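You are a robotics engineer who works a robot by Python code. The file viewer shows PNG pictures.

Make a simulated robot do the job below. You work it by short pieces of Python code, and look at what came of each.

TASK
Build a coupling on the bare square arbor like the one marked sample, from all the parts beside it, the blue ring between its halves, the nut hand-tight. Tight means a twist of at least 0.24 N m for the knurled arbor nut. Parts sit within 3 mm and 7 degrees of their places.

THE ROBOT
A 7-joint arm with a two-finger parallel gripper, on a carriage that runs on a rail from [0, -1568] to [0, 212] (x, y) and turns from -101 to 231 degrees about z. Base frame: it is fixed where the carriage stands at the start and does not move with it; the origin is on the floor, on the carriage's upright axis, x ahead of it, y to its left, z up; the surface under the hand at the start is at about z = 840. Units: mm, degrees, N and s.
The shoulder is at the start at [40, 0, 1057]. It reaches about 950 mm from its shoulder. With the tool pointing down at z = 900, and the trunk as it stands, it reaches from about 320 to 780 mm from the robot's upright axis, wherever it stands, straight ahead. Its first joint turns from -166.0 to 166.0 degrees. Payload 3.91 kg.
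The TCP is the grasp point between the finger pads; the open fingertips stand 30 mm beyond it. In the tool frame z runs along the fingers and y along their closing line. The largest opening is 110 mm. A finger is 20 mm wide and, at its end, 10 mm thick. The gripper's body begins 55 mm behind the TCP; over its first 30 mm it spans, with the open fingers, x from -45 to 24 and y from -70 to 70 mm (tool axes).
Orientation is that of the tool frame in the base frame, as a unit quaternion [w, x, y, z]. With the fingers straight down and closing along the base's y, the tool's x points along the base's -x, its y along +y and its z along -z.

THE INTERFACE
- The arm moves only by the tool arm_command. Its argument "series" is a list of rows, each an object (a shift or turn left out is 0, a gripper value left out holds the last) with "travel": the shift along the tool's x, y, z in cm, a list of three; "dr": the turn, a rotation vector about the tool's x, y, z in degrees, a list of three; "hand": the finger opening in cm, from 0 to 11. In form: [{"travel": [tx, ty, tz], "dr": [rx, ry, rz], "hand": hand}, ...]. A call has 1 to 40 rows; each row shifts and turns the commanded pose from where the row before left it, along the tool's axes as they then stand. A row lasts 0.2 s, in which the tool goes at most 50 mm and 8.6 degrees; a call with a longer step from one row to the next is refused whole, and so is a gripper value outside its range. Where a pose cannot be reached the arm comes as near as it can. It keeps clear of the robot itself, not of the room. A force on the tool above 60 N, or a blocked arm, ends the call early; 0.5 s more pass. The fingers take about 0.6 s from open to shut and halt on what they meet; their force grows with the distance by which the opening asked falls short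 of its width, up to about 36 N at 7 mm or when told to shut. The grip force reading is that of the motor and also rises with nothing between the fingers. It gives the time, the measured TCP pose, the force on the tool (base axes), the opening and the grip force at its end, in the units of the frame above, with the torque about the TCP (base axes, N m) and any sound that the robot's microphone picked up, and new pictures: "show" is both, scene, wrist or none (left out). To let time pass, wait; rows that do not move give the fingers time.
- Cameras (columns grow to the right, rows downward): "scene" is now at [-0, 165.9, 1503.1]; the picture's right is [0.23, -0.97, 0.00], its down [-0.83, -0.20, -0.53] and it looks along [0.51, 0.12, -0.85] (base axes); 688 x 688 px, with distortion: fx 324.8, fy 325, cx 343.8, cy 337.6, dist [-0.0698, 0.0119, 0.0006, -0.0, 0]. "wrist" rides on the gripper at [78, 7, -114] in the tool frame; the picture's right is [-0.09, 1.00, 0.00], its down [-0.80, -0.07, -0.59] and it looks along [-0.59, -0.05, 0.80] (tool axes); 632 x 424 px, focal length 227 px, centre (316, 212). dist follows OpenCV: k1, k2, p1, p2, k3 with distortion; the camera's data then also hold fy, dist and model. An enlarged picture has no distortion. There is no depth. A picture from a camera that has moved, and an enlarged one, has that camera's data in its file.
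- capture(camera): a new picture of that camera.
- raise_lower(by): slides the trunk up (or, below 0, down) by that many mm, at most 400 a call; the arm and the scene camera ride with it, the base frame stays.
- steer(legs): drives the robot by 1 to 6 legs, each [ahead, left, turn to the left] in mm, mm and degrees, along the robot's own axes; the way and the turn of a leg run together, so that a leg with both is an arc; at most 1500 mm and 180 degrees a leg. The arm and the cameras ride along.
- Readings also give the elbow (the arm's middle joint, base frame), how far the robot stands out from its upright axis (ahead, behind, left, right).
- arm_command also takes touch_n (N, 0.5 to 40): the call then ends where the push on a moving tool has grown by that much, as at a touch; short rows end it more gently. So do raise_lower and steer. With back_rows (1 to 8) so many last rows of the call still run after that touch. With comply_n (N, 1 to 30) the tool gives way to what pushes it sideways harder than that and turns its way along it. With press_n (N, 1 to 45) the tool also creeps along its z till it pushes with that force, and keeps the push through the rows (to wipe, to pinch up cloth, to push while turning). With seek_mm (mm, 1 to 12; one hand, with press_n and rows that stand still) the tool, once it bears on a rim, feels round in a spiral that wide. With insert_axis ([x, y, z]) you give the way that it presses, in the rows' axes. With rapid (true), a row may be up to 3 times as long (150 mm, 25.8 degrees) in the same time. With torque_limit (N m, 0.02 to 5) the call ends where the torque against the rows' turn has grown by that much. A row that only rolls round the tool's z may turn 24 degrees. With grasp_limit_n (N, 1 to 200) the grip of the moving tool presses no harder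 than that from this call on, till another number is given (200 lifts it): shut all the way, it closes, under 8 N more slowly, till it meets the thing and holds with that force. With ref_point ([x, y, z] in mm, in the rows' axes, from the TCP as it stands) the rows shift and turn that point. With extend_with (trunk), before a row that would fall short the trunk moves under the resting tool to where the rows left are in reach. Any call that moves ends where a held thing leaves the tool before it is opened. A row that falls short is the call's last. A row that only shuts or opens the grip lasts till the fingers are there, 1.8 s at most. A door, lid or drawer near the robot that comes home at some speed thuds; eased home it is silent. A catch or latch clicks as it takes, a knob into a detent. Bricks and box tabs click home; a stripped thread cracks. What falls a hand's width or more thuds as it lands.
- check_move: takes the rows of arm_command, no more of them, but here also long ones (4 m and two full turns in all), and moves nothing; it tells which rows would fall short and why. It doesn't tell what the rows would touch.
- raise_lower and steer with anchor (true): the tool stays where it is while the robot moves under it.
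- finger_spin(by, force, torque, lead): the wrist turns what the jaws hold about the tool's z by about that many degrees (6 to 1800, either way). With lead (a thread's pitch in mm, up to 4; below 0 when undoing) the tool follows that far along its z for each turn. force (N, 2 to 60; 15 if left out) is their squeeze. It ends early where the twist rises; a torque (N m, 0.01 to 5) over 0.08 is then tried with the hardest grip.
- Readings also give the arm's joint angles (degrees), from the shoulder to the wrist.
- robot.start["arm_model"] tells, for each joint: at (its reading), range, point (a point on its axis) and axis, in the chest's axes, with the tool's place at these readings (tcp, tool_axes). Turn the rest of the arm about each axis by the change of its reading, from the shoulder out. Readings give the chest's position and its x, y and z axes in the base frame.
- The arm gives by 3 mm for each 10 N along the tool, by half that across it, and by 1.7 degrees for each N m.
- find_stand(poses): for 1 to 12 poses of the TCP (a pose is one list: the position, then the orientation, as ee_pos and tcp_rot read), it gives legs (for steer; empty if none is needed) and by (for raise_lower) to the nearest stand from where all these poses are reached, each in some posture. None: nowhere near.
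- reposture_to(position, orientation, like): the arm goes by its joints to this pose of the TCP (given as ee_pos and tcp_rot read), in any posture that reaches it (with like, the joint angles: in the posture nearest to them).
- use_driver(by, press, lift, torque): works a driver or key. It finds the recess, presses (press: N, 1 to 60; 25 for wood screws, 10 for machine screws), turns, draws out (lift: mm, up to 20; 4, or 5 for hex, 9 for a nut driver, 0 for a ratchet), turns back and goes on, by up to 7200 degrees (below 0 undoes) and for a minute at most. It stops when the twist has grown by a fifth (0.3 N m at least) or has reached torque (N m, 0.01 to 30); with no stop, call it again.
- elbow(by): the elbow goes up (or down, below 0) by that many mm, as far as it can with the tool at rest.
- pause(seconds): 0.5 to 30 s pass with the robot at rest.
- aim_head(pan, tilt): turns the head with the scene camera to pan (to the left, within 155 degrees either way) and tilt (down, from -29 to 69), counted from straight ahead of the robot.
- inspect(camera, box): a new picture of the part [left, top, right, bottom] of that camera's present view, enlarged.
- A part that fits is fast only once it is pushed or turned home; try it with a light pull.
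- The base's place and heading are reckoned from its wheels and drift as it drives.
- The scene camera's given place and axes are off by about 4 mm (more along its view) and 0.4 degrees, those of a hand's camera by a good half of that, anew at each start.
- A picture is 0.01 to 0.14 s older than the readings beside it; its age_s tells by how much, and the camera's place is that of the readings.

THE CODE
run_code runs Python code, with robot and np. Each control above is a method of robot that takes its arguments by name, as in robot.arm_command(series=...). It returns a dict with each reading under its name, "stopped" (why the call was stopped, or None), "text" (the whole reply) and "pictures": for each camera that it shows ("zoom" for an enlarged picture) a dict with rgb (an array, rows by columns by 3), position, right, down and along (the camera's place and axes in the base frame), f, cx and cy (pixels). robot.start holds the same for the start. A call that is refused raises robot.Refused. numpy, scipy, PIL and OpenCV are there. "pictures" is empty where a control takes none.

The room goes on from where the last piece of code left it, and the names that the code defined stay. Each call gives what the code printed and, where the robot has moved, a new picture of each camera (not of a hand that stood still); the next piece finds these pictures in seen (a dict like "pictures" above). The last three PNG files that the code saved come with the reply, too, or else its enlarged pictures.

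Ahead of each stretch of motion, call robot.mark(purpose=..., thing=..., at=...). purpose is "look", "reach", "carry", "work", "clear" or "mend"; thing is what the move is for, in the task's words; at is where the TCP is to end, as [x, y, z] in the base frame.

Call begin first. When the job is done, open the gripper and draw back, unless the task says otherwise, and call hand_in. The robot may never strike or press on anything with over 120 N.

Request:
begin()

```text
The code runs in /workdir/runs/start0.
clock: 0.0
ee_pos: [461.1, -56.1, 1238.5]
tcp_rot: [0.0, -0.001, 1.0, 0.0]
contact_force: [0.9, 0.4, 0.1]
moment: [0.01, 0.03, 0.03]
opening: 109.9
gripper_force: 0.1
joint angles: [-12.2, 4.2, -21.1, 90.5, 1.5, 85.7, -9.0]
elbow: [104.1, 0.1, 1433.7]
trunk travel left (down, up): [-502.0, 88.0]
robot x, y, heading: [0.5, -1.5, 0.1]
stands out: [507.0, 209.0, 422.0, 1778.0]
chest position: [0.7, -1.1, 1057.4]
chest axes: [[1.0, 0.0, 0.0], [0.0, 1.0, 0.0], [0.0, 0.0, 1.0]]
head pan, tilt: [13.3, 58.2]
at 0 s; pictures: scene, wrist
```

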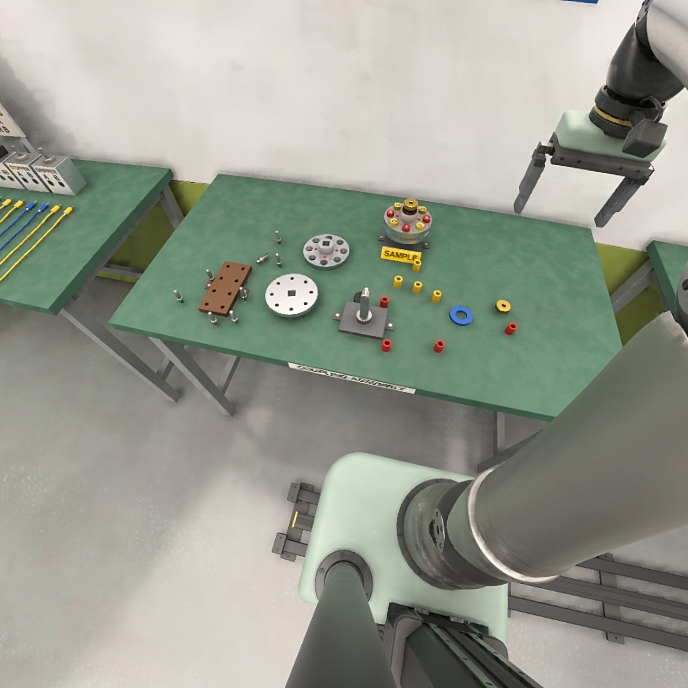

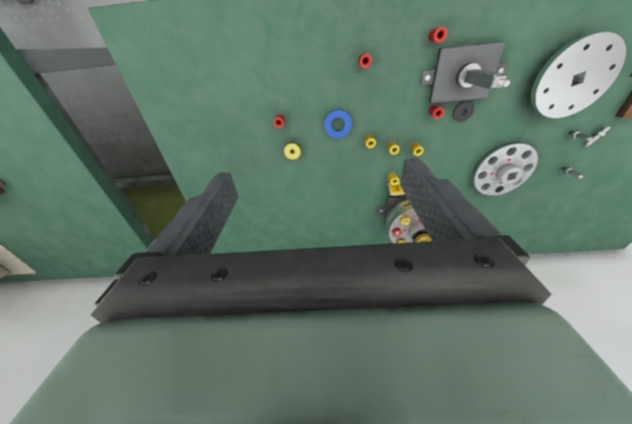

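```python
from PIL import Image
import json
def save(p,name):
    Image.fromarray(p['rgb']).save(name)
print(robot.start.keys())
print(robot.start['arm_model'])
for k,v in robot.start['pictures'].items():
    print(k,{a:b for a,b in v.items() if a!='rgb'})
r=robot.inspect(camera='scene',box=[365,180,455,270]); z1=r['pictures']['zoom']; save(z1,'a.png'); print(r['text']); print({a:b for a,b in z1.items() if a!='rgb'}, z1['rgb'].shape)
r=robot.inspect(camera='scene',box=[250,220,365,335]); z2=r['pictures']['zoom']; save(z2,'b.png')
r=robot.inspect(camera='scene',box=[325,250,445,370]); z3=r['pictures']['zoom']; save(z3,'c.png')
```

```text
dict_keys(['stopped', 'text', 'clock', 'ee_pos', 'tcp_rot', 'contact_force', 'moment', 'opening', 'gripper_force', 'joint angles', 'elbow', 'trunk travel left (down, up)', 'robot x, y, heading', 'stands out', 'chest position', 'chest axes', 'head pan, tilt', 'pictures', 'arm_model'])
{'at': [-12.17, 4.17, -21.1, 90.45, 1.5, 85.65, -8.98], 'range': [[-164.0, 164.0], [-84.0, 118.0], [-147.0, 147.0], [2.0, 147.0], [-164.0, 164.0], [-115.0, 115.0], [-172.0, 172.0]], 'point': [[40.0, 0.0, -160.0], [40.0, 0.0, 0.0], [48.1, 1.7, 113.7], [104.3, -0.1, 376.4], [220.7, -17.5, 405.4], [461.8, -55.6, 386.8], [461.8, -55.6, 316.8]], 'axis': [[0.0, 0.0, -1.0], [-0.2109, 0.9775, 0.0], [0.0711, 0.0153, 0.9974], [0.1542, 0.9877, -0.0262], [0.9849, -0.1558, -0.0757], [0.1563, 0.9877, -0.0001], [0.0001, -0.0001, -1.0]], 'slides': [False, False, False, False, False, False, False], 'tcp': [461.8, -55.6, 181.8], 'tool_axes': [[-1.0, 0.0001, -0.0001], [0.0001, 1.0, -0.0001], [0.0001, -0.0001, -1.0]]}
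scene {'position': array([  -0. ,  165.9, 1503.1]), 'right': array([ 0.2297, -0.9733,  0.    ]), 'down': array([-0.8274, -0.1953, -0.5266]), 'along': array([ 0.5125,  0.121 , -0.8501]), 'f': 324.8, 'cx': 343.8, 'cy': 337.6, 'fy': 325.0, 'dist': array([-0.0698,  0.0119,  0.0006, -0.    ,  0.    ]), 'model': 'radial', 'age_s': 0.048}
wrist {'position': array([ 383.5,  -48.4, 1352.8]), 'right': array([ 0.0897,  0.996 , -0.0017]), 'down': array([ 0.8005, -0.0711,  0.595 ]), 'along': array([ 0.5925, -0.0548, -0.8037]), 'f': 227.1, 'cx': 316.0, 'cy': 212.0, 'age_s': 0.044}
7.33 times; it has an f, cx and cy of its own
{'position': array([  -0. ,  165.9, 1503.1]), 'right': array([ 0.2297, -0.9733,  0.    ]), 'down': array([-0.8274, -0.1953, -0.5266]), 'along': array([ 0.5125,  0.121 , -0.8501]), 'f': 2381.6, 'cx': -152.1, 'cy': 1184.9, 'age_s': 0.048} (688, 688, 3)
at 0 s; pictures: a.png, b.png, c.png
```

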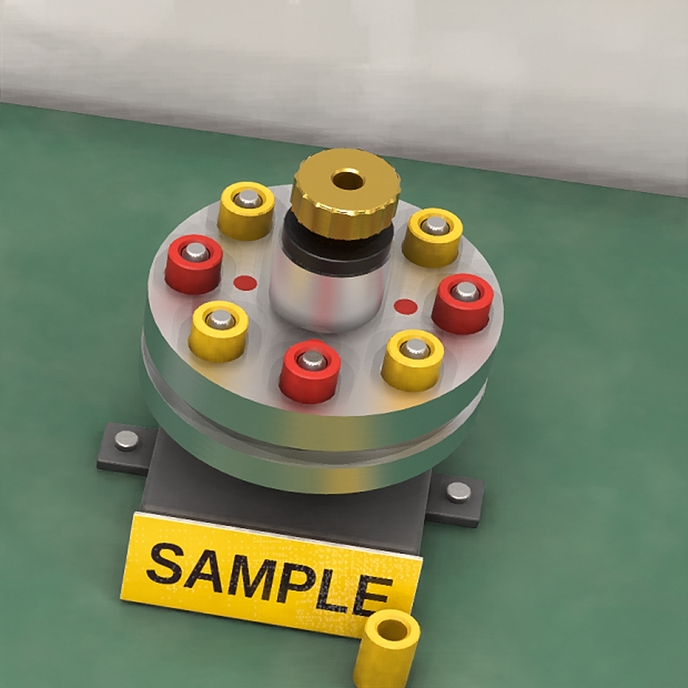

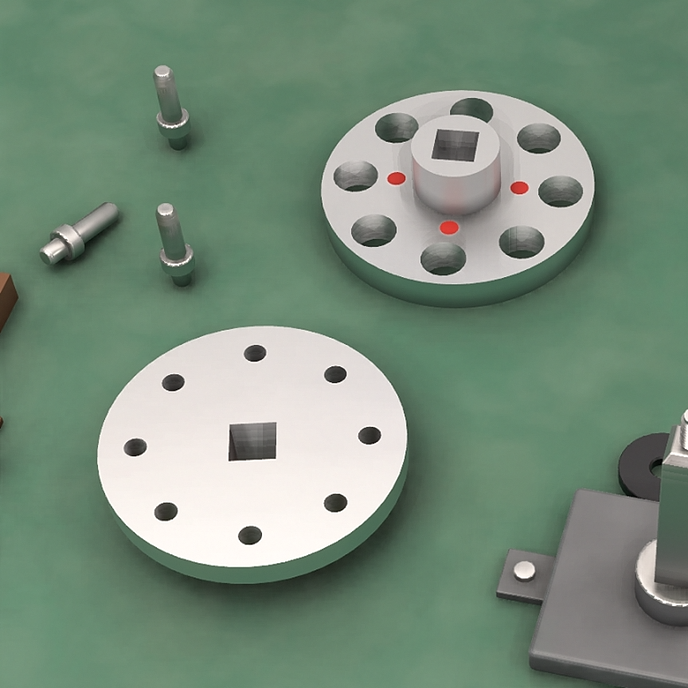

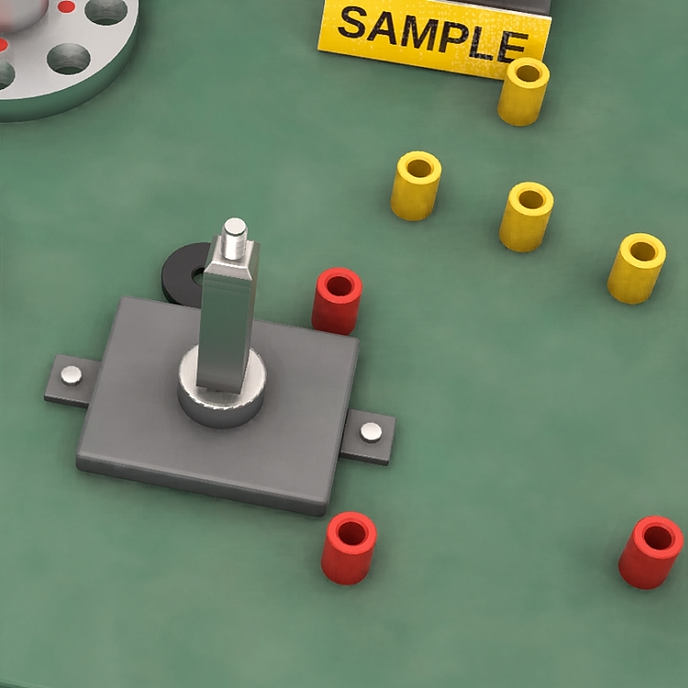

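```python
r=robot.inspect(camera='scene',box=[165,225,290,350]); z4=r['pictures']['zoom']; save(z4,'a.png')
r=robot.inspect(camera='scene',box=[425,270,530,375]); z5=r['pictures']['zoom']; save(z5,'b.png')
r=robot.inspect(camera='wrist',box=[360,160,460,260]); z6=r['pictures']['zoom']; save(z6,'c.png')
```

```text
at 0 s; pictures: a.png, b.png, c.png
```

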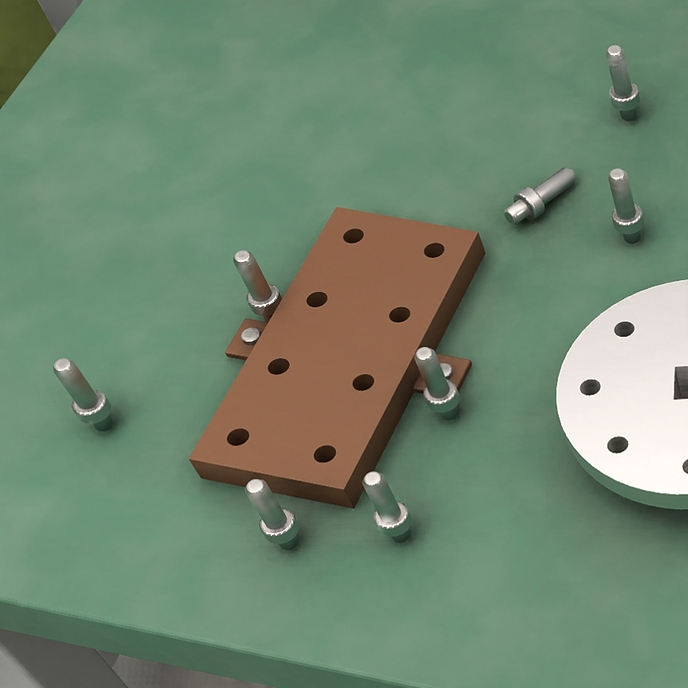

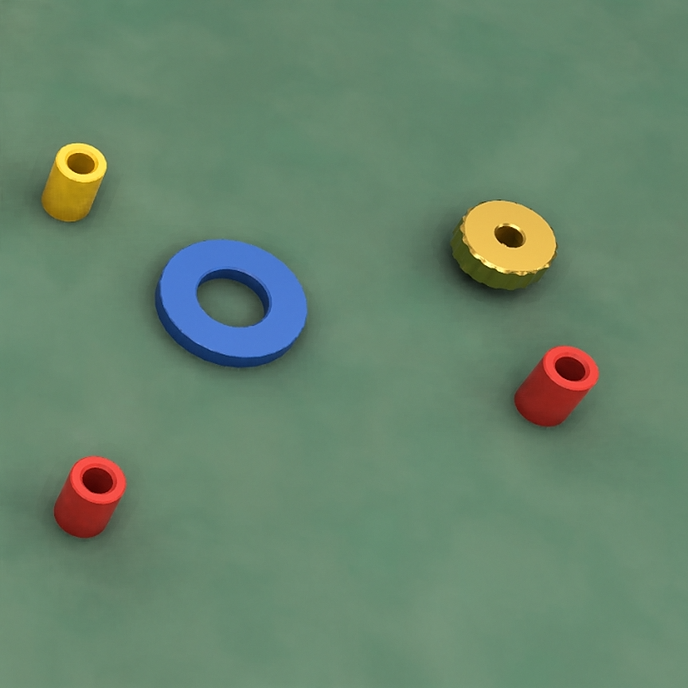

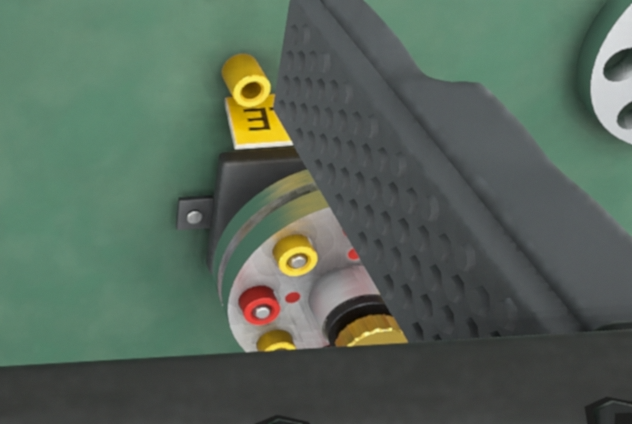

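```python
import cv2
from scipy.spatial.transform import Rotation as Rot
from scipy.optimize import least_squares
np.set_printoptions(precision=2,suppress=True,linewidth=150)
def ray(p,u,v):
    if 'dist' in p and p.get('dist') is not None:
        K=np.array([[p['f'],0,p['cx']],[0,p.get('fy',p['f']),p['cy']],[0,0,1.]])
        x,y=cv2.undistortPoints(np.array([[[u,v]]],float),K,np.array(p['dist'],float))[0,0]
    else:
        x=(u-p['cx'])/p['f']; y=(v-p['cy'])/p['f']
    d=p['along']+x*p['right']+y*p['down']
    return np.array(p['position'],float),d/np.linalg.norm(d)
def atz(p,u,v,z):
    o,d=ray(p,u,v); return o+d*(z-o[2])/d[2]
def proj(p,X):
    X=np.atleast_2d(X)-p['position']
    x=X@p['right']/(X@p['along']); y=X@p['down']/(X@p['along'])
    if 'dist' in p and p.get('dist') is not None:
        k1,k2,p1,p2,k3=p['dist']; r2=x*x+y*y; g=1+k1*r2+k2*r2**2+k3*r2**3
        x,y=x*g+2*p1*x*y+p2*(r2+2*x*x), y*g+p1*(r2+2*y*y)+2*p2*x*y
    return np.stack([p['cx']+p['f']*x,p['cy']+p.get('fy',p['f'])*y],-1)
def tri(obs):
    A=np.zeros((3,3));b=np.zeros(3);R=[]
    for p,u,v in obs:
        o,d=ray(p,u,v);M=np.eye(3)-np.outer(d,d);A+=M;b+=M@o;R.append((M,o))
    X=np.linalg.solve(A,b)
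    return X,[round(float(np.linalg.norm(M@(X-o))),2) for M,o in R]
r=robot.inspect(camera='wrist',box=[520,20,632,130]); w1=r['pictures']['zoom']; save(w1,'a.png')
r=robot.inspect(camera='wrist',box=[410,20,530,130]); w2=r['pictures']['zoom']; save(w2,'b.png')
r=robot.inspect(camera='wrist',box=[465,115,625,205]); w3=r['pictures']['zoom']; save(w3,'c.png')
W0=robot.start['pictures']['wrist'];S0=robot.start['pictures']['scene']
print(tri([(z2,253,441),(W0,579,78)]))
print(tri([(z5,232,298),(W0,338,124)]))
print(tri([(z5,508,236),(W0,292,152)]))
for z in (860,870,880):
    print(np.linalg.norm(atz(z2,97,455,z)-atz(z2,408,440,z)))
```

```text
(array([472.35, 410.98, 883.37]), [3.02, 3.02])
(array([526.63, -13.13, 847.64]), [1.74, 1.74])
(array([ 578.57, -119.27,  852.56]), [3.13, 3.13])
133.62484079662062
131.54701711761874
129.46919343861663
at 0 s; pictures: a.png, b.png, c.png
```

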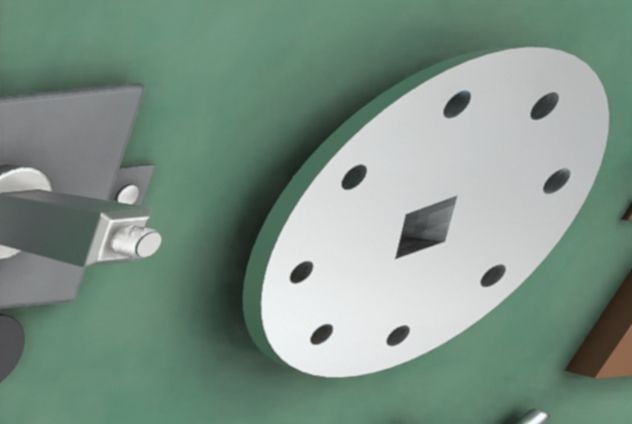

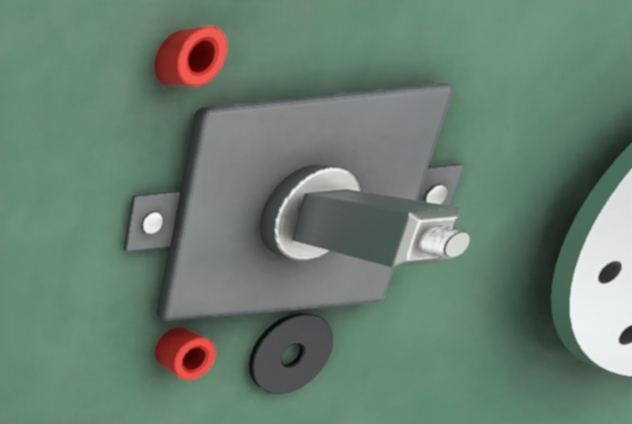

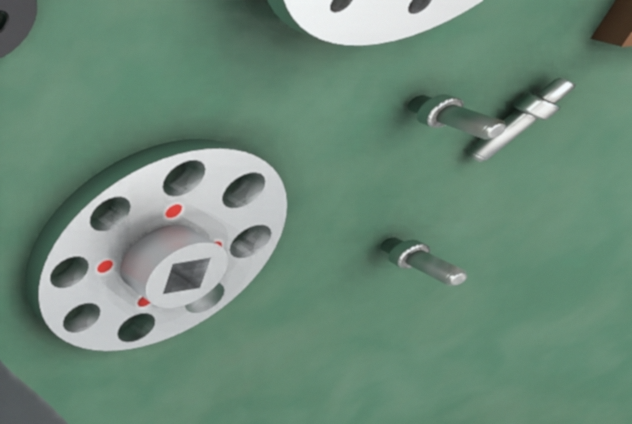

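```python
from scipy.ndimage import map_coordinates, gaussian_filter
from PIL import ImageDraw
def circ(c,r,n=72,a0=0,a1=360):
    a=np.radians(np.linspace(a0,a1,n,endpoint=(a1-a0)<360))
    return np.array(c,float)+r*np.stack([np.cos(a),np.sin(a),0*a],1)
def draw(p,curves,name,scale=1,col=(255,0,255)):
    im=Image.fromarray(p['rgb']).resize((p['rgb'].shape[1]*scale,p['rgb'].shape[0]*scale),Image.LANCZOS);d=ImageDraw.Draw(im)
    for C in curves:
        for u,v in proj(p,C):
            u=(u+.5)*scale-.5;v=(v+.5)*scale-.5
            d.point((u,v),fill=col);d.point((u+1,v),fill=col)
    im.save(name)
def edges(p,P3,closed=True,w=5,sig=0.8,sign=0):
    uv=proj(p,P3)
    t=(np.roll(uv,-1,0)-np.roll(uv,1,0)) if closed else np.gradient(uv,axis=0)
    n=np.stack([t[:,1],-t[:,0]],1);n/=np.linalg.norm(n,axis=1)[:,None]
    s=np.arange(-w,w+.01,.25)
    key='_g%g'%sig
    if key not in p: p[key]=np.stack([gaussian_filter(p['rgb'][...,k].astype(float),sig) for k in range(3)],-1)
    G=p[key];H,Wd=G.shape[:2]
    Q=uv[:,None,:]+s[None,:,None]*n[:,None,:]
    I=np.stack([map_coordinates(G[...,k],[Q[...,1],Q[...,0]],order=1,mode='nearest') for k in range(3)],-1)
    g=np.linalg.norm(np.gradient(I,axis=1),axis=2)*4
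    g=gaussian_filter(g,(0,1.5))
    i=g.argmax(1);ok=(i>0)&(i<len(s)-1)&(uv[:,0]>w)&(uv[:,0]<Wd-w)&(uv[:,1]>w)&(uv[:,1]<H-w)
    ii=np.clip(i,1,len(s)-2);k=np.arange(len(uv))
    a,b,c=g[k,ii-1],g[k,ii],g[k,ii+1];off=np.clip(.5*(a-c)/np.minimum(a-2*b+c,-1e-9),-1,1)
    E=uv+(s[ii]+off*.25)[:,None]*n
    return E[ok],b[ok]
def backz(p,E,z):
    d=p['along'][None]+((E[:,0]-p['cx'])/p['f'])[:,None]*p['right']+((E[:,1]-p['cy'])/p['f'])[:,None]*p['down']
    return p['position']+d*((z-p['position'][2])/d[:,2])[:,None]
def fitcirc(p,c,r,a0=0,a1=360,ws=(8,4,2.5),fixr=False,n=90):
    c=np.array(c,float)
    for w in ws:
        E,g=edges(p,circ(c,r,n,a0,a1),closed=(a1-a0)>=360,w=w)
        X=backz(p,E,c[2])[:,:2]
        f=lambda q:np.linalg.norm(X-q[:2],axis=1)-(r if fixr else q[2])
        s=least_squares(f,[c[0],c[1],r],loss='cauchy',f_scale=0.15);c[:2]=s.x[:2]
        if not fixr:r=s.x[2]
    return c,r,float(np.median(np.abs(s.fun))),E
for z in (875,882):
  for p,uv in ((z2,(253,441)),(w1,(426,228))):
    c=atz(p,*uv,z);c,rr,e,E=fitcirc(p,c,65,ws=(12,6,3));print(z,c,2*rr,e)
z=880
hs=[(255,353),(335,374),(370,435),(335,502),(250,535),(166,511),(135,447),(173,382)]
H=[]
for uv in hs:
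    c,rr,e,E=fitcirc(z2,atz(z2,*uv,z),4.7,ws=(4,3,2));H.append(c);print(c,2*rr,e)
H=np.array(H);print(H.mean(0),np.linalg.norm(H-H.mean(0),axis=1),np.degrees(np.arctan2(*(H-H.mean(0))[:,[1,0]].T)))
sq=np.array([atz(z2,*uv,z) for uv in [(230,424),(276,422),(276,458),(229,461)]]);print(sq,np.linalg.norm(sq-np.roll(sq,1,0),axis=1))
print('edge',atz(S0,110,322,840),atz(S0,550,412,840),atz(S0,220,174,840))
for nm,uv in dict(a=(100,423),b=(287,540),c=(399,534),d=(446,413),e=(268,312),f=(631,236),g=(628,114)).items(): print(nm,atz(z4,*uv,840))
print('lying',atz(z4,510,216,846),atz(z4,571,175,845))
print('arbor top',tri([(z3,235,226),(w2,457,243)]),'screws',tri([(z3,71,374),(w2,436,194)]),tri([(z3,371,431),(w2,152,223)]))
print('upper',tri([(z2,455,145),(w3,186,275)]),tri([(z2,449,227),(w3,174,211)]),tri([(z2,519,187),(w3,105,266)]))
print('pin top',tri([(z2,165,209),(w3,495,129)]),tri([(z2,162,71),(w3,458,277)]))
print('lower',tri([(z2,255,353),(w1,398,335)]),tri([(z2,250,535),(w1,457,104)]))
```

```text
875 [475.51 412.2  875.  ] 130.27128715296516 0.08361746360827738
875 [477.7  422.37 875.  ] 134.42302075248955 0.07288813825802976
882 [470.21 409.45 882.  ] 128.81944632350823 0.08269811647268455
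882 [476.32 415.47 882.  ] 132.45370073823938 0.07182637117267632
[518.62 424.55 880.  ] 9.590436202489565 0.031389587221492654
[515.04 387.3  880.  ] 9.59709376552034 0.03208607673853958
[486.   363.51 880.  ] 9.563629862770568 0.03327911519807847
[448.6  367.09 880.  ] 9.557250356696647 0.027945430437033014
[424.75 395.97 880.  ] 9.575659783987499 0.025826031763742652
[428.36 433.2  880.  ] 9.5470673984313 0.03149163032442326
[457.38 456.99 880.  ] 9.527950819456521 0.029900499212679232
[494.75 453.43 880.  ] 9.577305914521103 0.02816605973824693
[471.69 410.25 880.  ] [49.06 49.05 48.88 48.95 49.06 49.03 48.87 48.95] [  16.95  -27.91  -72.97 -118.14 -163.07  152.1   107.03   61.9 ]
[[478.31 422.24 880.  ]
 [483.8  403.72 880.  ]
 [465.28 397.78 880.  ]
 [459.27 416.31 880.  ]] [19.94 19.32 19.45 19.48]
edge [307.96 855.87 840.  ] [ 318.36 -216.98  840.  ] [977.71 859.55 840.  ]
a [410.37 701.33 840.  ]
b [367.34 582.2  840.  ]
c [382.55 532.56 840.  ]
d [455.07 539.   840.  ]
e [495.54 652.95 840.  ]
f [588.47 489.92 840.  ]
g [675.89 522.24 840.  ]
lying [582.14 553.84 846.  ] [619.06 533.68 845.  ]
arbor top (array([453.49, 224.45, 970.14]), [2.09, 2.09]) screws (array([452.96, 289.64, 854.32]), [1.59, 1.59]) (array([454.23, 157.63, 851.42]), [0.44, 0.44])
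upper (array([664.07, 374.68, 882.91]), [3.07, 3.07]) (array([634.03, 370.78, 860.35]), [3.08, 3.08]) (array([668.15, 345.33, 859.08]), [2.73, 2.73])
pin top (array([585.32, 488.11, 892.04]), [3.64, 3.64]) (array([673.32, 520.85, 891.15]), [3.86, 3.86])
lower (array([521.86, 426.76, 880.76]), [3.52, 3.52]) (array([426.21, 397.44, 882.53]), [3.24, 3.24])
at 0 s; pictures: none, as the robot has not moved
```

```python
print('washer',atz(z3,200,276,844),atz(w2,292,354,844))
for nm,p,uv in [('r1',z3,(338,285)),('r2',z3,(351,532)),('r3',z3,(658,536)),('r4',z5,(570,368)),('y1',z3,(527,73)),('y2',z3,(419,167)),('y3',z3,(530,199)),('y4',z3,(642,250))]:
    c,rr,e,E=fitcirc(p,atz(p,*uv,866),9,ws=(5,3,2));c2,r2,e2,E=fitcirc(p,c,5,ws=(4,3,2));print(nm,c,2*rr,2*r2,e,e2)
print(tri([(z3,338,285),(w2,194,356)]),tri([(z3,351,532),(w2,202,55)]))
c,rr,e,E=fitcirc(z5,atz(z5,232,298,846),28,ws=(6,3,2));print('ring',c,2*rr,e)
c,rr,e,E=fitcirc(z5,c,14,ws=(6,3,2));print('ring',c,2*rr,e)
c,rr,e,E=fitcirc(z5,atz(z5,508,236,856),18,ws=(6,3,2));print('nut',c,2*rr,e)
print('sample screws',atz(z1,126,438,851),atz(z1,458,491,851))
r=robot.inspect(camera='scene',box=[500,70,688,258]); save(r['pictures']['zoom'],'a.png'); zg=r['pictures']['zoom']
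r=robot.inspect(camera='wrist',box=[130,140,500,330]); save(r['pictures']['zoom'],'b.png'); wg=r['pictures']['zoom']
r=robot.inspect(camera='scene',box=[335,275,395,335]); save(r['pictures']['zoom'],'c.png'); za=r['pictures']['zoom']
```

```text
washer [525.49 246.36 844.  ] [525.5  249.36 844.  ]
r1 [517.08 183.26 866.  ] 20.04810406236073 11.039410883371817 0.03824323475482583 0.06248550674078457
r2 [393.18 157.44 866.  ] 19.95586797450137 11.030377575836104 0.03313503818265229 0.04623169867999888
r3 [419.47  37.16 866.  ] 20.044362214154603 11.039743780734113 0.037860350175336954 0.04216799208313171
r4 [ 509.59 -131.99  866.  ] 20.14109073829367 10.988149199162748 0.05323591181909748 0.04175624692904467
y1 [664.64 116.99 866.  ] 20.116243872225315 11.00733161613985 0.045378130418293416 0.07331181485700977
y2 [593.29 158.88 866.  ] 20.095894265579748 11.02785427051678 0.055859140264381324 0.05270694023815192
y3 [586.25 106.85 866.  ] 20.111880230304596 10.981894006592457 0.047442030134320134 0.039690863194751014
y4 [567.46  55.05 866.  ] 20.114179127886484 10.996968194500122 0.045517054922491695 0.06079754521578895
(array([514.58, 183.87, 869.4 ]), [0.43, 0.43]) (array([389.15, 157.9 , 872.87]), [0.18, 0.18])
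ring [529.83 -12.56 846.  ] 57.282580100101214 0.08278826303476627
ring [529.44 -12.38 846.  ] 28.34140497429203 0.05883520779339069
nut [ 576.79 -115.29  856.  ] 37.255404584475905 0.1868944727259496
sample screws [760.49 231.21 851.  ] [760.44  99.04 851.  ]
at 0 s; pictures: a.png, b.png, c.png
```

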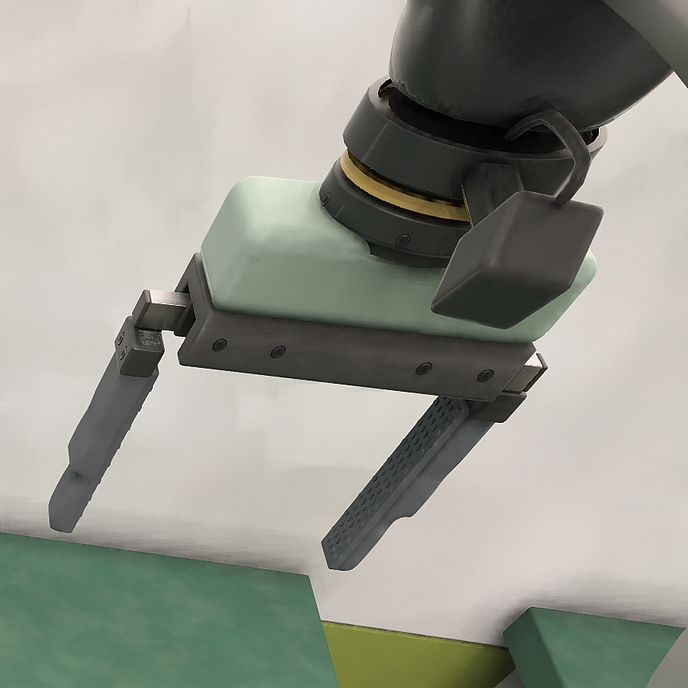

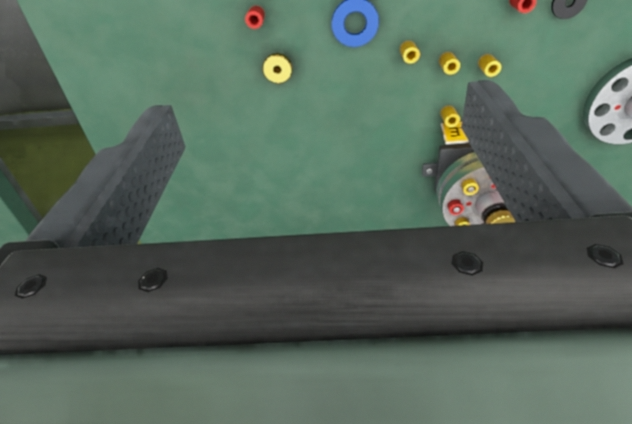

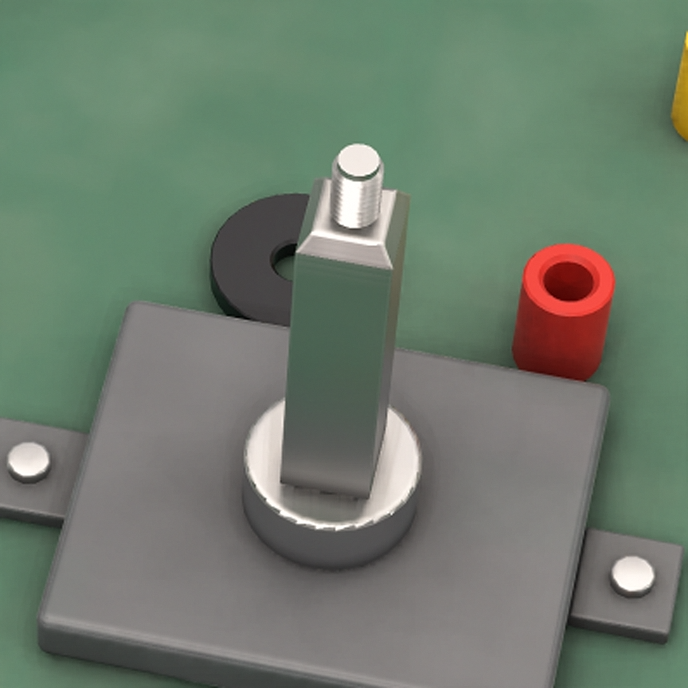

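```python
def info(p): return {a:b for a,b in p.items() if a!='rgb' and not a.startswith('_')}
# keep standing zooms of the first stand for triangulation
ZS0=dict(z1=z1,z2=z2,z3=z3,z4=z4,z5=z5,za=za)
r=robot.inspect(camera='wrist',box=[260,95,360,170]); w4=r['pictures']['zoom']
r=robot.inspect(camera='wrist',box=[350,95,470,195]); w5=r['pictures']['zoom']
r=robot.inspect(camera='wrist',box=[170,160,270,250]); wfL=r['pictures']['zoom'];save(wfL,'a.png')
r=robot.inspect(camera='wrist',box=[380,145,480,235]); wfR=r['pictures']['zoom'];save(wfR,'b.png')
r=robot.inspect(camera='scene',box=[570,160,660,240]); save(r['pictures']['zoom'],'c.png'); zf=r['pictures']['zoom']
ST0=robot.start
robot.mark(purpose='reach',thing='the parts of the coupling (stand where all are in reach)',at=[461,149,1238])
last=robot.steer(legs=[[0,205,0]])
print(last['text'])
print(last['ee_pos'],last['tcp_rot'])
```

```text
clock: 1.8
ee_pos: [462.1, 148.3, 1238.9]
tcp_rot: [0.0, -0.001, 1.0, 0.0]
contact_force: [0.0, -0.3, 0.4]
moment: [0.02, 0.03, 0.01]
opening: 109.9
gripper_force: 0.0
joint angles: [-12.2, 4.2, -21.1, 90.5, 1.5, 85.7, -9.0]
elbow: [101.5, 201.0, 1434.0]
trunk travel left (down, up): [-502.0, 88.0]
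robot x, y, heading: [-0.7, 206.5, -0.2]
stands out: [507.0, 209.0, 259.0, 1982.0]
chest position: [-0.0, 204.6, 1057.2]
chest axes: [[1.0, 0.0001, 0.0], [-0.0001, 1.0, -0.0001], [0.0, 0.0001, 1.0]]
head pan, tilt: [13.3, 58.2]
[462.1, 148.3, 1238.9] [0.0, -0.001, 1.0, 0.0]
at 2 s; pictures: scene, wrist, a.png, b.png, c.png
```

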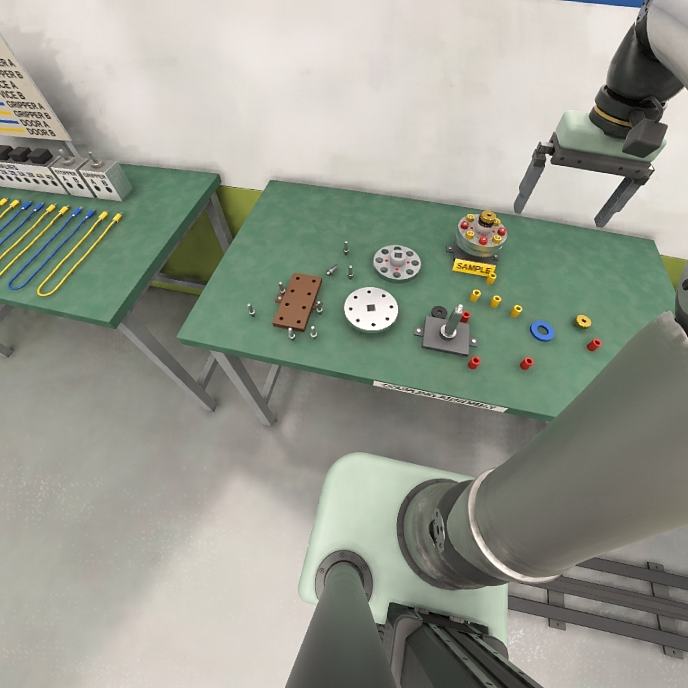

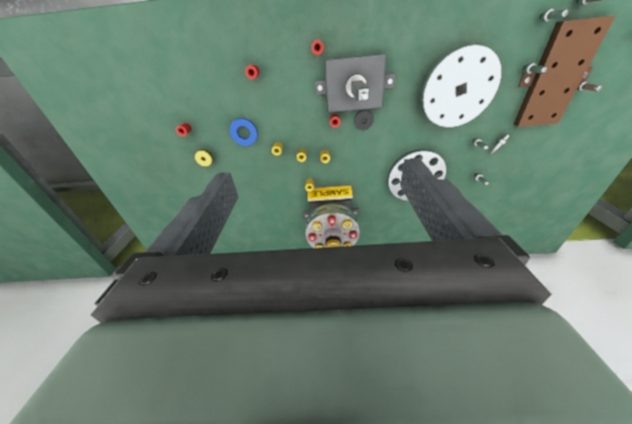

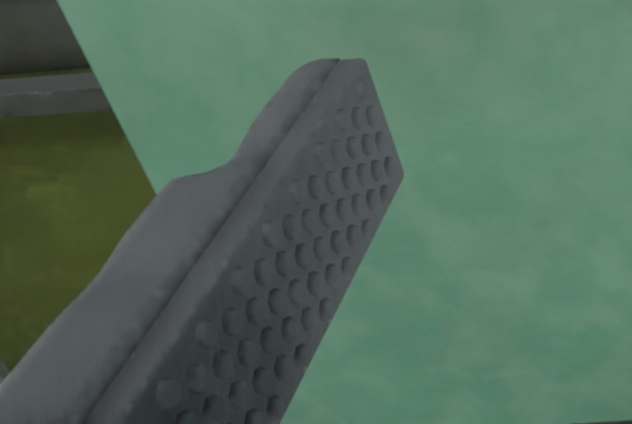

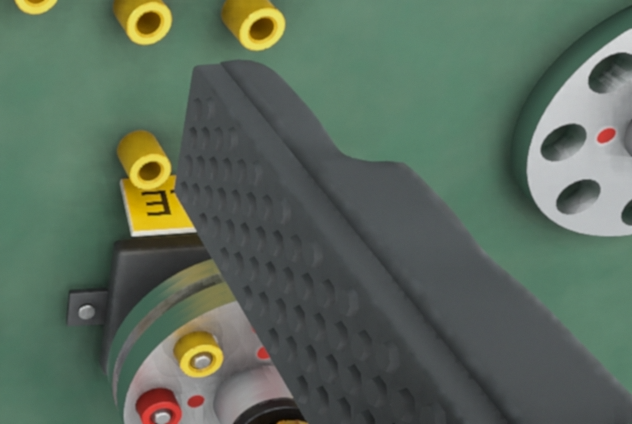

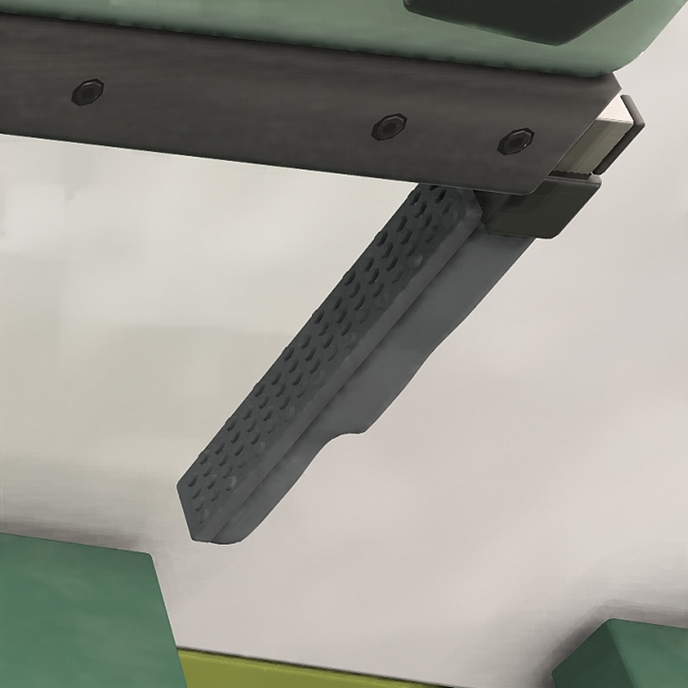

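```python
S1=seen['scene'];W1=seen['wrist']
print(info(S1));print(info(W1))
R0=np.array([[-1,0,0],[0,1,0],[0,0,-1.]])
def zoomat(cam,full,X,half):
    u,v=proj(full,X)[0]
    H,Wd=full['rgb'].shape[:2]
    hw,hh=(half,half) if cam=='scene' else (half*632/424,half)
    u=np.clip(u,hw,Wd-hw);v=np.clip(v,hh,H-hh)
    return robot.inspect(camera=cam,box=[int(round(u-hw)),int(round(v-hh)),int(round(u+hw)),int(round(v+hh))])['pictures']['zoom']
ZS1={}
for k,X,h in [('sample',(760,165,910),45),('lower',(472,410,880),45),('upper',(664,375,860),45),('arbor',(470,224,900),45),('rack',(460,600,860),58),('pins',(620,520,860),40),('bush',(590,110,860),45),('ring',(540,-70,850),50),('red',(405,100,860),45)]:
    ZS1[k]=zoomat('scene',S1,X,h)
ZW1={}
for k,X,h in [('sample',(740,165,920),35),('lower',(472,410,880),46),('arbor',(460,224,880),46),('rack',(460,600,860),65),('pins',(620,520,860),35),('bush',(590,110,860),36),('ring',(540,-70,850),35),('red',(405,100,860),35)]:
    ZW1[k]=zoomat('wrist',W1,X,h)
print(info(ZW1['red']))
save(ZS1['sample'],'a.png');save(ZS1['pins'],'b.png');save(ZS1['arbor'],'c.png')
# finger corners in the tool frame
def toolframe(p,ee,R):
    q=dict(p);q['position']=R.T@(p['position']-np.array(ee))
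    for k in('right','down','along'):q[k]=R.T@p[k]
    return q
Rs=Rot.from_quat(np.roll(ST0['tcp_rot'],-1)).as_matrix()
L=toolframe(wfL,ST0['ee_pos'],Rs);Rr=toolframe(wfR,ST0['ee_pos'],Rs);print(info(L))
for p,uv in((L,(365,58)),(L,(404,175)),(Rr,(193,66)),(Rr,(176,190))): print(atz(p,*uv,30))
```

```text
{'position': array([  -0.1,  370.2, 1503.1]), 'right': array([ 0.23, -0.97,  0.  ]), 'down': array([-0.83, -0.2 , -0.53]), 'along': array([ 0.51,  0.12, -0.85]), 'f': 324.8, 'cx': 343.8, 'cy': 337.6, 'fy': 325.0, 'dist': array([-0.07,  0.01,  0.  , -0.  ,  0.  ]), 'model': 'radial', 'age_s': 0.043}
{'position': array([ 384.2,  155.2, 1352.3]), 'right': array([ 0.09,  1.  , -0.  ]), 'down': array([ 0.8 , -0.07,  0.6 ]), 'along': array([ 0.59, -0.05, -0.8 ]), 'f': 227.1, 'cx': 316.0, 'cy': 212.0, 'age_s': 0.039}
{'position': array([ 384.2,  155.2, 1352.3]), 'right': array([ 0.09,  1.  , -0.  ]), 'down': array([ 0.8 , -0.07,  0.6 ]), 'along': array([ 0.59, -0.05, -0.8 ]), 'f': 1375.8, 'cx': 491.7, 'cy': 1126.6, 'age_s': 0.039}
{'position': array([  77.58,    7.86, -114.3 ]), 'right': array([-0.09,  1.  ,  0.  ]), 'down': array([-0.8 , -0.07, -0.59]), 'along': array([-0.59, -0.06,  0.8 ]), 'f': 1070.0, 'cx': 768.3, 'cy': 245.0, 'age_s': 0.044}
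[ 11.09 -58.74  30.  ]
[ -9.61 -59.03  30.  ]
[10.09 60.85 30.  ]
[-10.31  61.03  30.  ]
at 2 s; pictures: a.png, b.png, c.png
```

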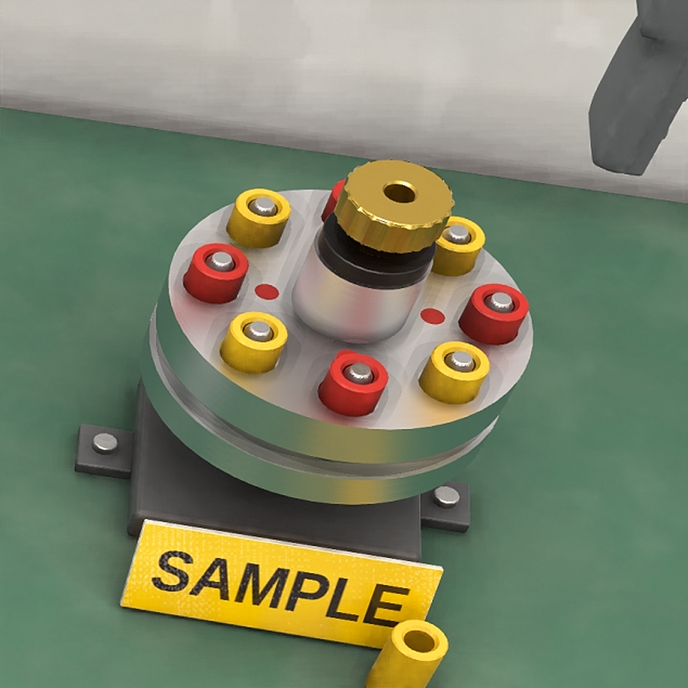

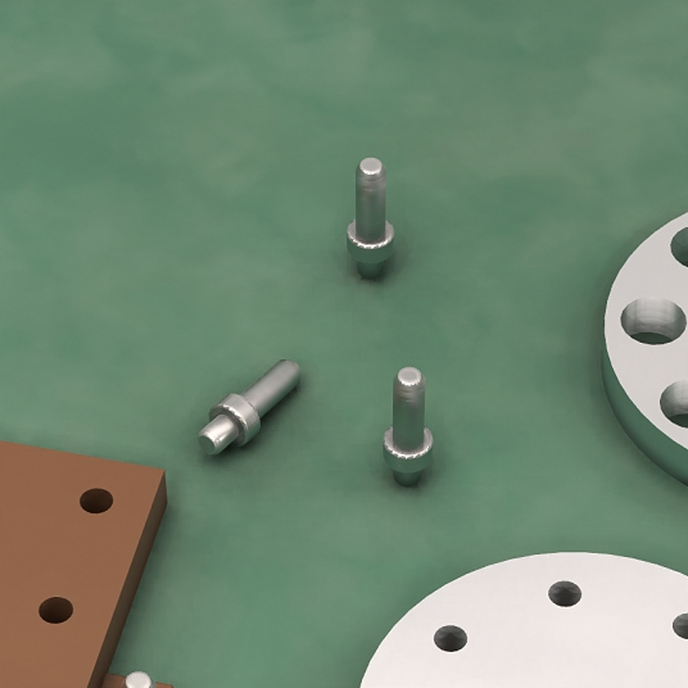

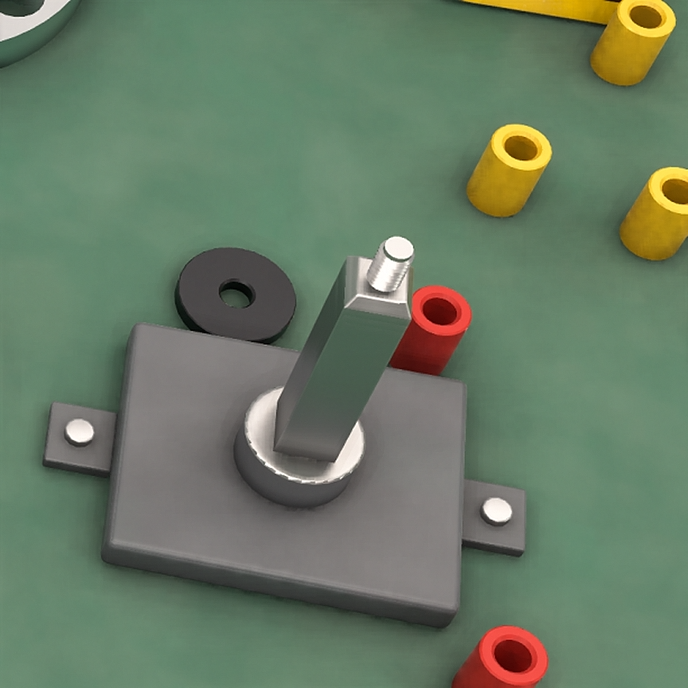

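```python
for a,b in (((193,541),(365,58)),((177,486),(404,175))):
    X,e=tri([(zf,*a),(wfL,*b)]);print(Rs.T@(X-ST0['ee_pos']),e)
# inner-face edges assumed at x=+-10
def atx(p,u,v,x):
    o,d=ray(p,u,v);return o+d*(x-o[0])/d[0]
for uv in[(404,175),(342,305),(280,423)]: print('L far',atx(L,*uv,-10))
for uv in[(176,190),(240,310),(302,423)]: print('R far',atx(Rr,*uv,-10))
s=ZS1['sample']
for nm,a,b in[('nut',(347,179),(401,192)),('pinL',(196,249),(222,260)),('pinF',(312,358),(359,371)),('pinR',(468,291),(502,300)),('dotL',(245,283),(267,292)),('dotR',(406,307),(432,316)),('screwL',(126,438),(104,442)),('screwR',(458,491),(447,496))]:
    print(nm,tri([(z1,*a),(s,*b)]))
s=ZS1['arbor']
for nm,a,b in[('top',(358,159),(398,249)),('screwL',(28,460),(79,431)),('screwR',(633,575),(496,510)),('sqL',(295,252),(344,308)),('sqR',(392,268),(410,319)),('sqbL',(281,484),(274,451)),('sqbR',(370,497),(335,462)),('bush',(569,279),(440,309))]:
    print(nm,tri([(za,*a),(s,*b)]))
save(ZW1['arbor'],'a.png');save(ZW1['pins'],'b.png');save(ZS1['rack'],'c.png')
```

```text
[  6.75 -58.08  37.04] [3.91, 3.91]
[-16.9  -60.37  40.2 ] [3.49, 3.49]
L far [-10.   -59.32  30.65]
L far [-10.   -58.74  -2.09]
L far [-10.   -59.08 -24.12]
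R far [-10.    60.84  29.49]
R far [-10.    59.97  -1.62]
R far [-10.    59.55 -23.39]
nut (array([769.33, 165.49, 972.88]), [0.31, 0.31])
pinL (array([770.94, 215.  , 934.05]), [0.07, 0.07])
pinF (array([722.17, 165.17, 932.97]), [0.35, 0.35])
pinR (array([774.  , 114.1 , 931.86]), [0.61, 0.61])
dotL (array([771.19, 195.05, 922.82]), [0.33, 0.33])
dotR (array([773.62, 134.76, 921.22]), [0.44, 0.44])
screwL (array([772.71, 232.25, 840.73]), [0.15, 0.15])
screwR (array([771.45,  98.09, 841.95]), [0.3, 0.3])
top (array([461.74, 224.45, 958.3 ]), [0.05, 0.05])
screwL (array([462.07, 291.29, 839.2 ]), [0.41, 0.41])
screwR (array([463.61, 156.87, 837.58]), [0.46, 0.46])
sqL (array([451.8 , 233.78, 939.98]), [0.26, 0.26])
sqR (array([453.11, 214.83, 938.87]), [0.25, 0.25])
sqbL (array([452.54, 233.36, 862.1 ]), [0.54, 0.54])
sqbR (array([453.21, 214.36, 862.07]), [0.23, 0.23])
bush (array([524.04, 183.21, 858.23]), [0.46, 0.46])
at 2 s; pictures: a.png, b.png, c.png
```

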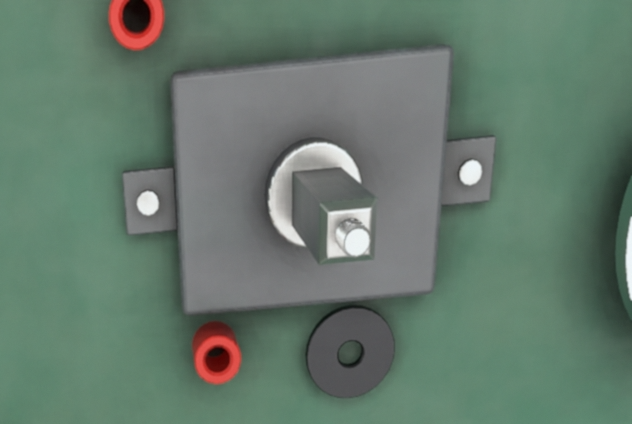

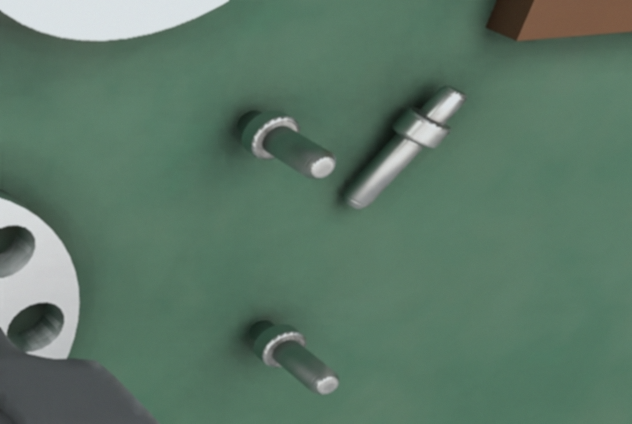

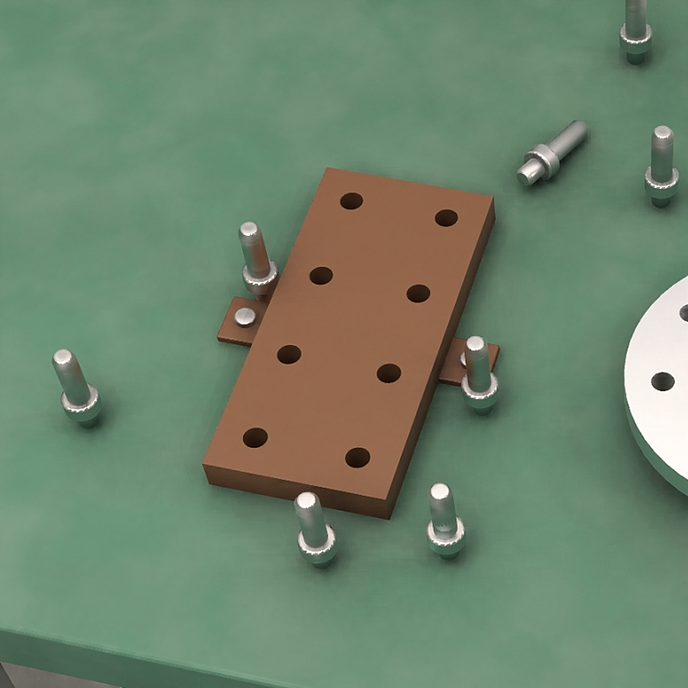

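```python
def Rt(yaw=0,tilt=0):
    # tilt>0: the hand leans away from its camera side (camera side goes up)
    return Rot.from_euler('z',yaw,degrees=True).as_matrix()@R0@Rot.from_euler('y',tilt,degrees=True).as_matrix()
def Rq(q): return Rot.from_quat(np.roll(np.array(q,float),-1)).as_matrix()
CMD=dict(p=np.array([461.7,148.6,1238.8]),R=R0.copy(),h=110.)
def prof(t,T,ta):
    t=np.clip(t,0,T);ta=min(ta,T/2);v=1/(T-ta)
    f=lambda x:v*(x/2-ta/(2*np.pi)*np.sin(np.pi*x/ta))
    return np.where(t<ta,f(t),np.where(t>T-ta,1-f(T-t),v*(t-ta/2)))
def plan(wps,p0=None,Ra=None,h0=None):
    p0=CMD['p'] if p0 is None else p0;Ra=CMD['R'] if Ra is None else Ra;h0=CMD['h'] if h0 is None else h0
    for slow in np.arange(1,3,.05):
        segs=[];t=0;p,R,h=p0,Ra,h0;pT=None
        for w in wps:
            p1=np.array(w.get('p',p),float);R1=w.get('R',R);h1=w.get('h',h)
            rv=Rot.from_matrix(R1@R.T).as_rotvec();ta=w.get('ta',.5)
            T=(max(np.linalg.norm(p1-p)/w.get('v',210),np.degrees(np.linalg.norm(rv))/w.get('w',38),.1)+ta)*slow
            if pT is not None: t-=min(w.get('ov',.5),pT*.5,T*.5)
            segs.append((t,T,ta,p1-p,rv,h1-h));t+=T;pT=T;p,R,h=p1,R1,h1
        n=max(1,int(np.ceil(t/.2-1e-6)));ts=np.arange(1,n+1)*t/n
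        P=[];rows=[];pp,RR=p0,Ra;ok=True
        for tt in ts:
            q=p0.copy();Q=Ra.copy();hh=h0
            for t0,T,ta,dp,rv,dh in segs:
                s=float(prof(tt-t0,T,ta));q=q+s*dp;Q=Rot.from_rotvec(s*rv).as_matrix()@Q;hh+=s*dh
            tr=RR.T@(q-pp);dr=np.degrees(Rot.from_matrix(RR.T@Q).as_rotvec())
            if np.linalg.norm(tr)>49 or np.linalg.norm(dr)>8.4: ok=False
            row=dict(travel=[float(x) for x in tr/10],dr=[float(x) for x in dr])
            if any(abs(s_[5])>0 for s_ in segs): row['hand']=float(np.clip(hh/10,0,11))
            rows.append(row);P.append((q,Q,hh));pp,RR=q,Q
        if ok: return rows,P
def report(r):
    R=Rq(r['tcp_rot']);e=np.degrees(Rot.from_matrix(R@CMD['R'].T).as_rotvec())
    print('t',r['clock'],'ee',r['ee_pos'],'d',np.array(r['ee_pos'])-CMD['p'],'dR',e,'F',r['contact_force'],'M',r['moment'],'open',r['opening'],r['gripper_force'],'q',r['joint angles'],'STOP' if r['stopped'] else '',r['stopped'] or '')
    known=('clock','ee_pos','tcp_rot','contact_force','moment','opening','gripper_force','joint angles','elbow','trunk travel','robot x','stands out','chest ','head pan')
    for l in r['text'].split('\n'):
        if l.strip() and not l.startswith(known): print('  >',l)
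def go(wps,still=0,**kw):
    global last
    rows,P=plan(wps)
    rows=rows+[{} for _ in range(still)]
    for i in range(0,len(rows),40):
        last=robot.arm_command(series=rows[i:i+40],**kw)
        if last['stopped']: break
    if last['stopped']:
        CMD.update(p=np.array(last['ee_pos'],float),R=Rq(last['tcp_rot']),h=P[-1][2])
    else: CMD.update(p=P[-1][0],R=P[-1][1],h=P[-1][2])
    report(last);return last
def chk(wps):
    rows,P=plan(wps);print(len(rows),robot.check_move(series=rows[:40])['text'])
VIEWS=[]
def look(targets):
    full=robot.capture(camera='wrist')['pictures']['wrist'];V=dict(full=full,cmd=dict(CMD),r=last,z={})
    for k,(X,rad) in targets.items():
        dep=(np.array(X)-full['position'])@full['along']
        V['z'][k]=zoomat('wrist',full,X,int(np.clip(rad*227/dep*1.15,35,210)))
    VIEWS.append(V);return V
print(Rt(0,20))
wp=[dict(p=[490,290,1075],R=Rt(0),h=60)]
chk(wp)
robot.mark(purpose='reach',thing='first pin',at=[587,489,897])
go(wp)
V=look(dict(arbor=((455,224,900),70),lower=((472,410,882),70),pins=((610,520,860),60),upper=((664,375,860),70),bush=((590,110,866),60)))
save(V['z']['arbor'],'a.png');save(V['z']['lower'],'b.png')
```

```text
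[[-0.94  0.   -0.34]
 [ 0.    1.    0.  ]
 [ 0.34  0.   -0.94]]
8 every row is in reach
t 4.2 ee [491.2, 290.8, 1076.2] d [1.2 0.8 1.2] dR [-0.34  0.11  0.  ] F [-0.3, 0.2, 0.3] M [0.02, 0.02, 0.0] open 59.8 0.1 q [-21.7, 13.6, -12.6, 104.9, 3.1, 61.9, 8.0]  
  > joints allow a turn about the tool's z of: [220.0, -190.0]
at 4 s; pictures: scene, wrist, a.png, b.png
```

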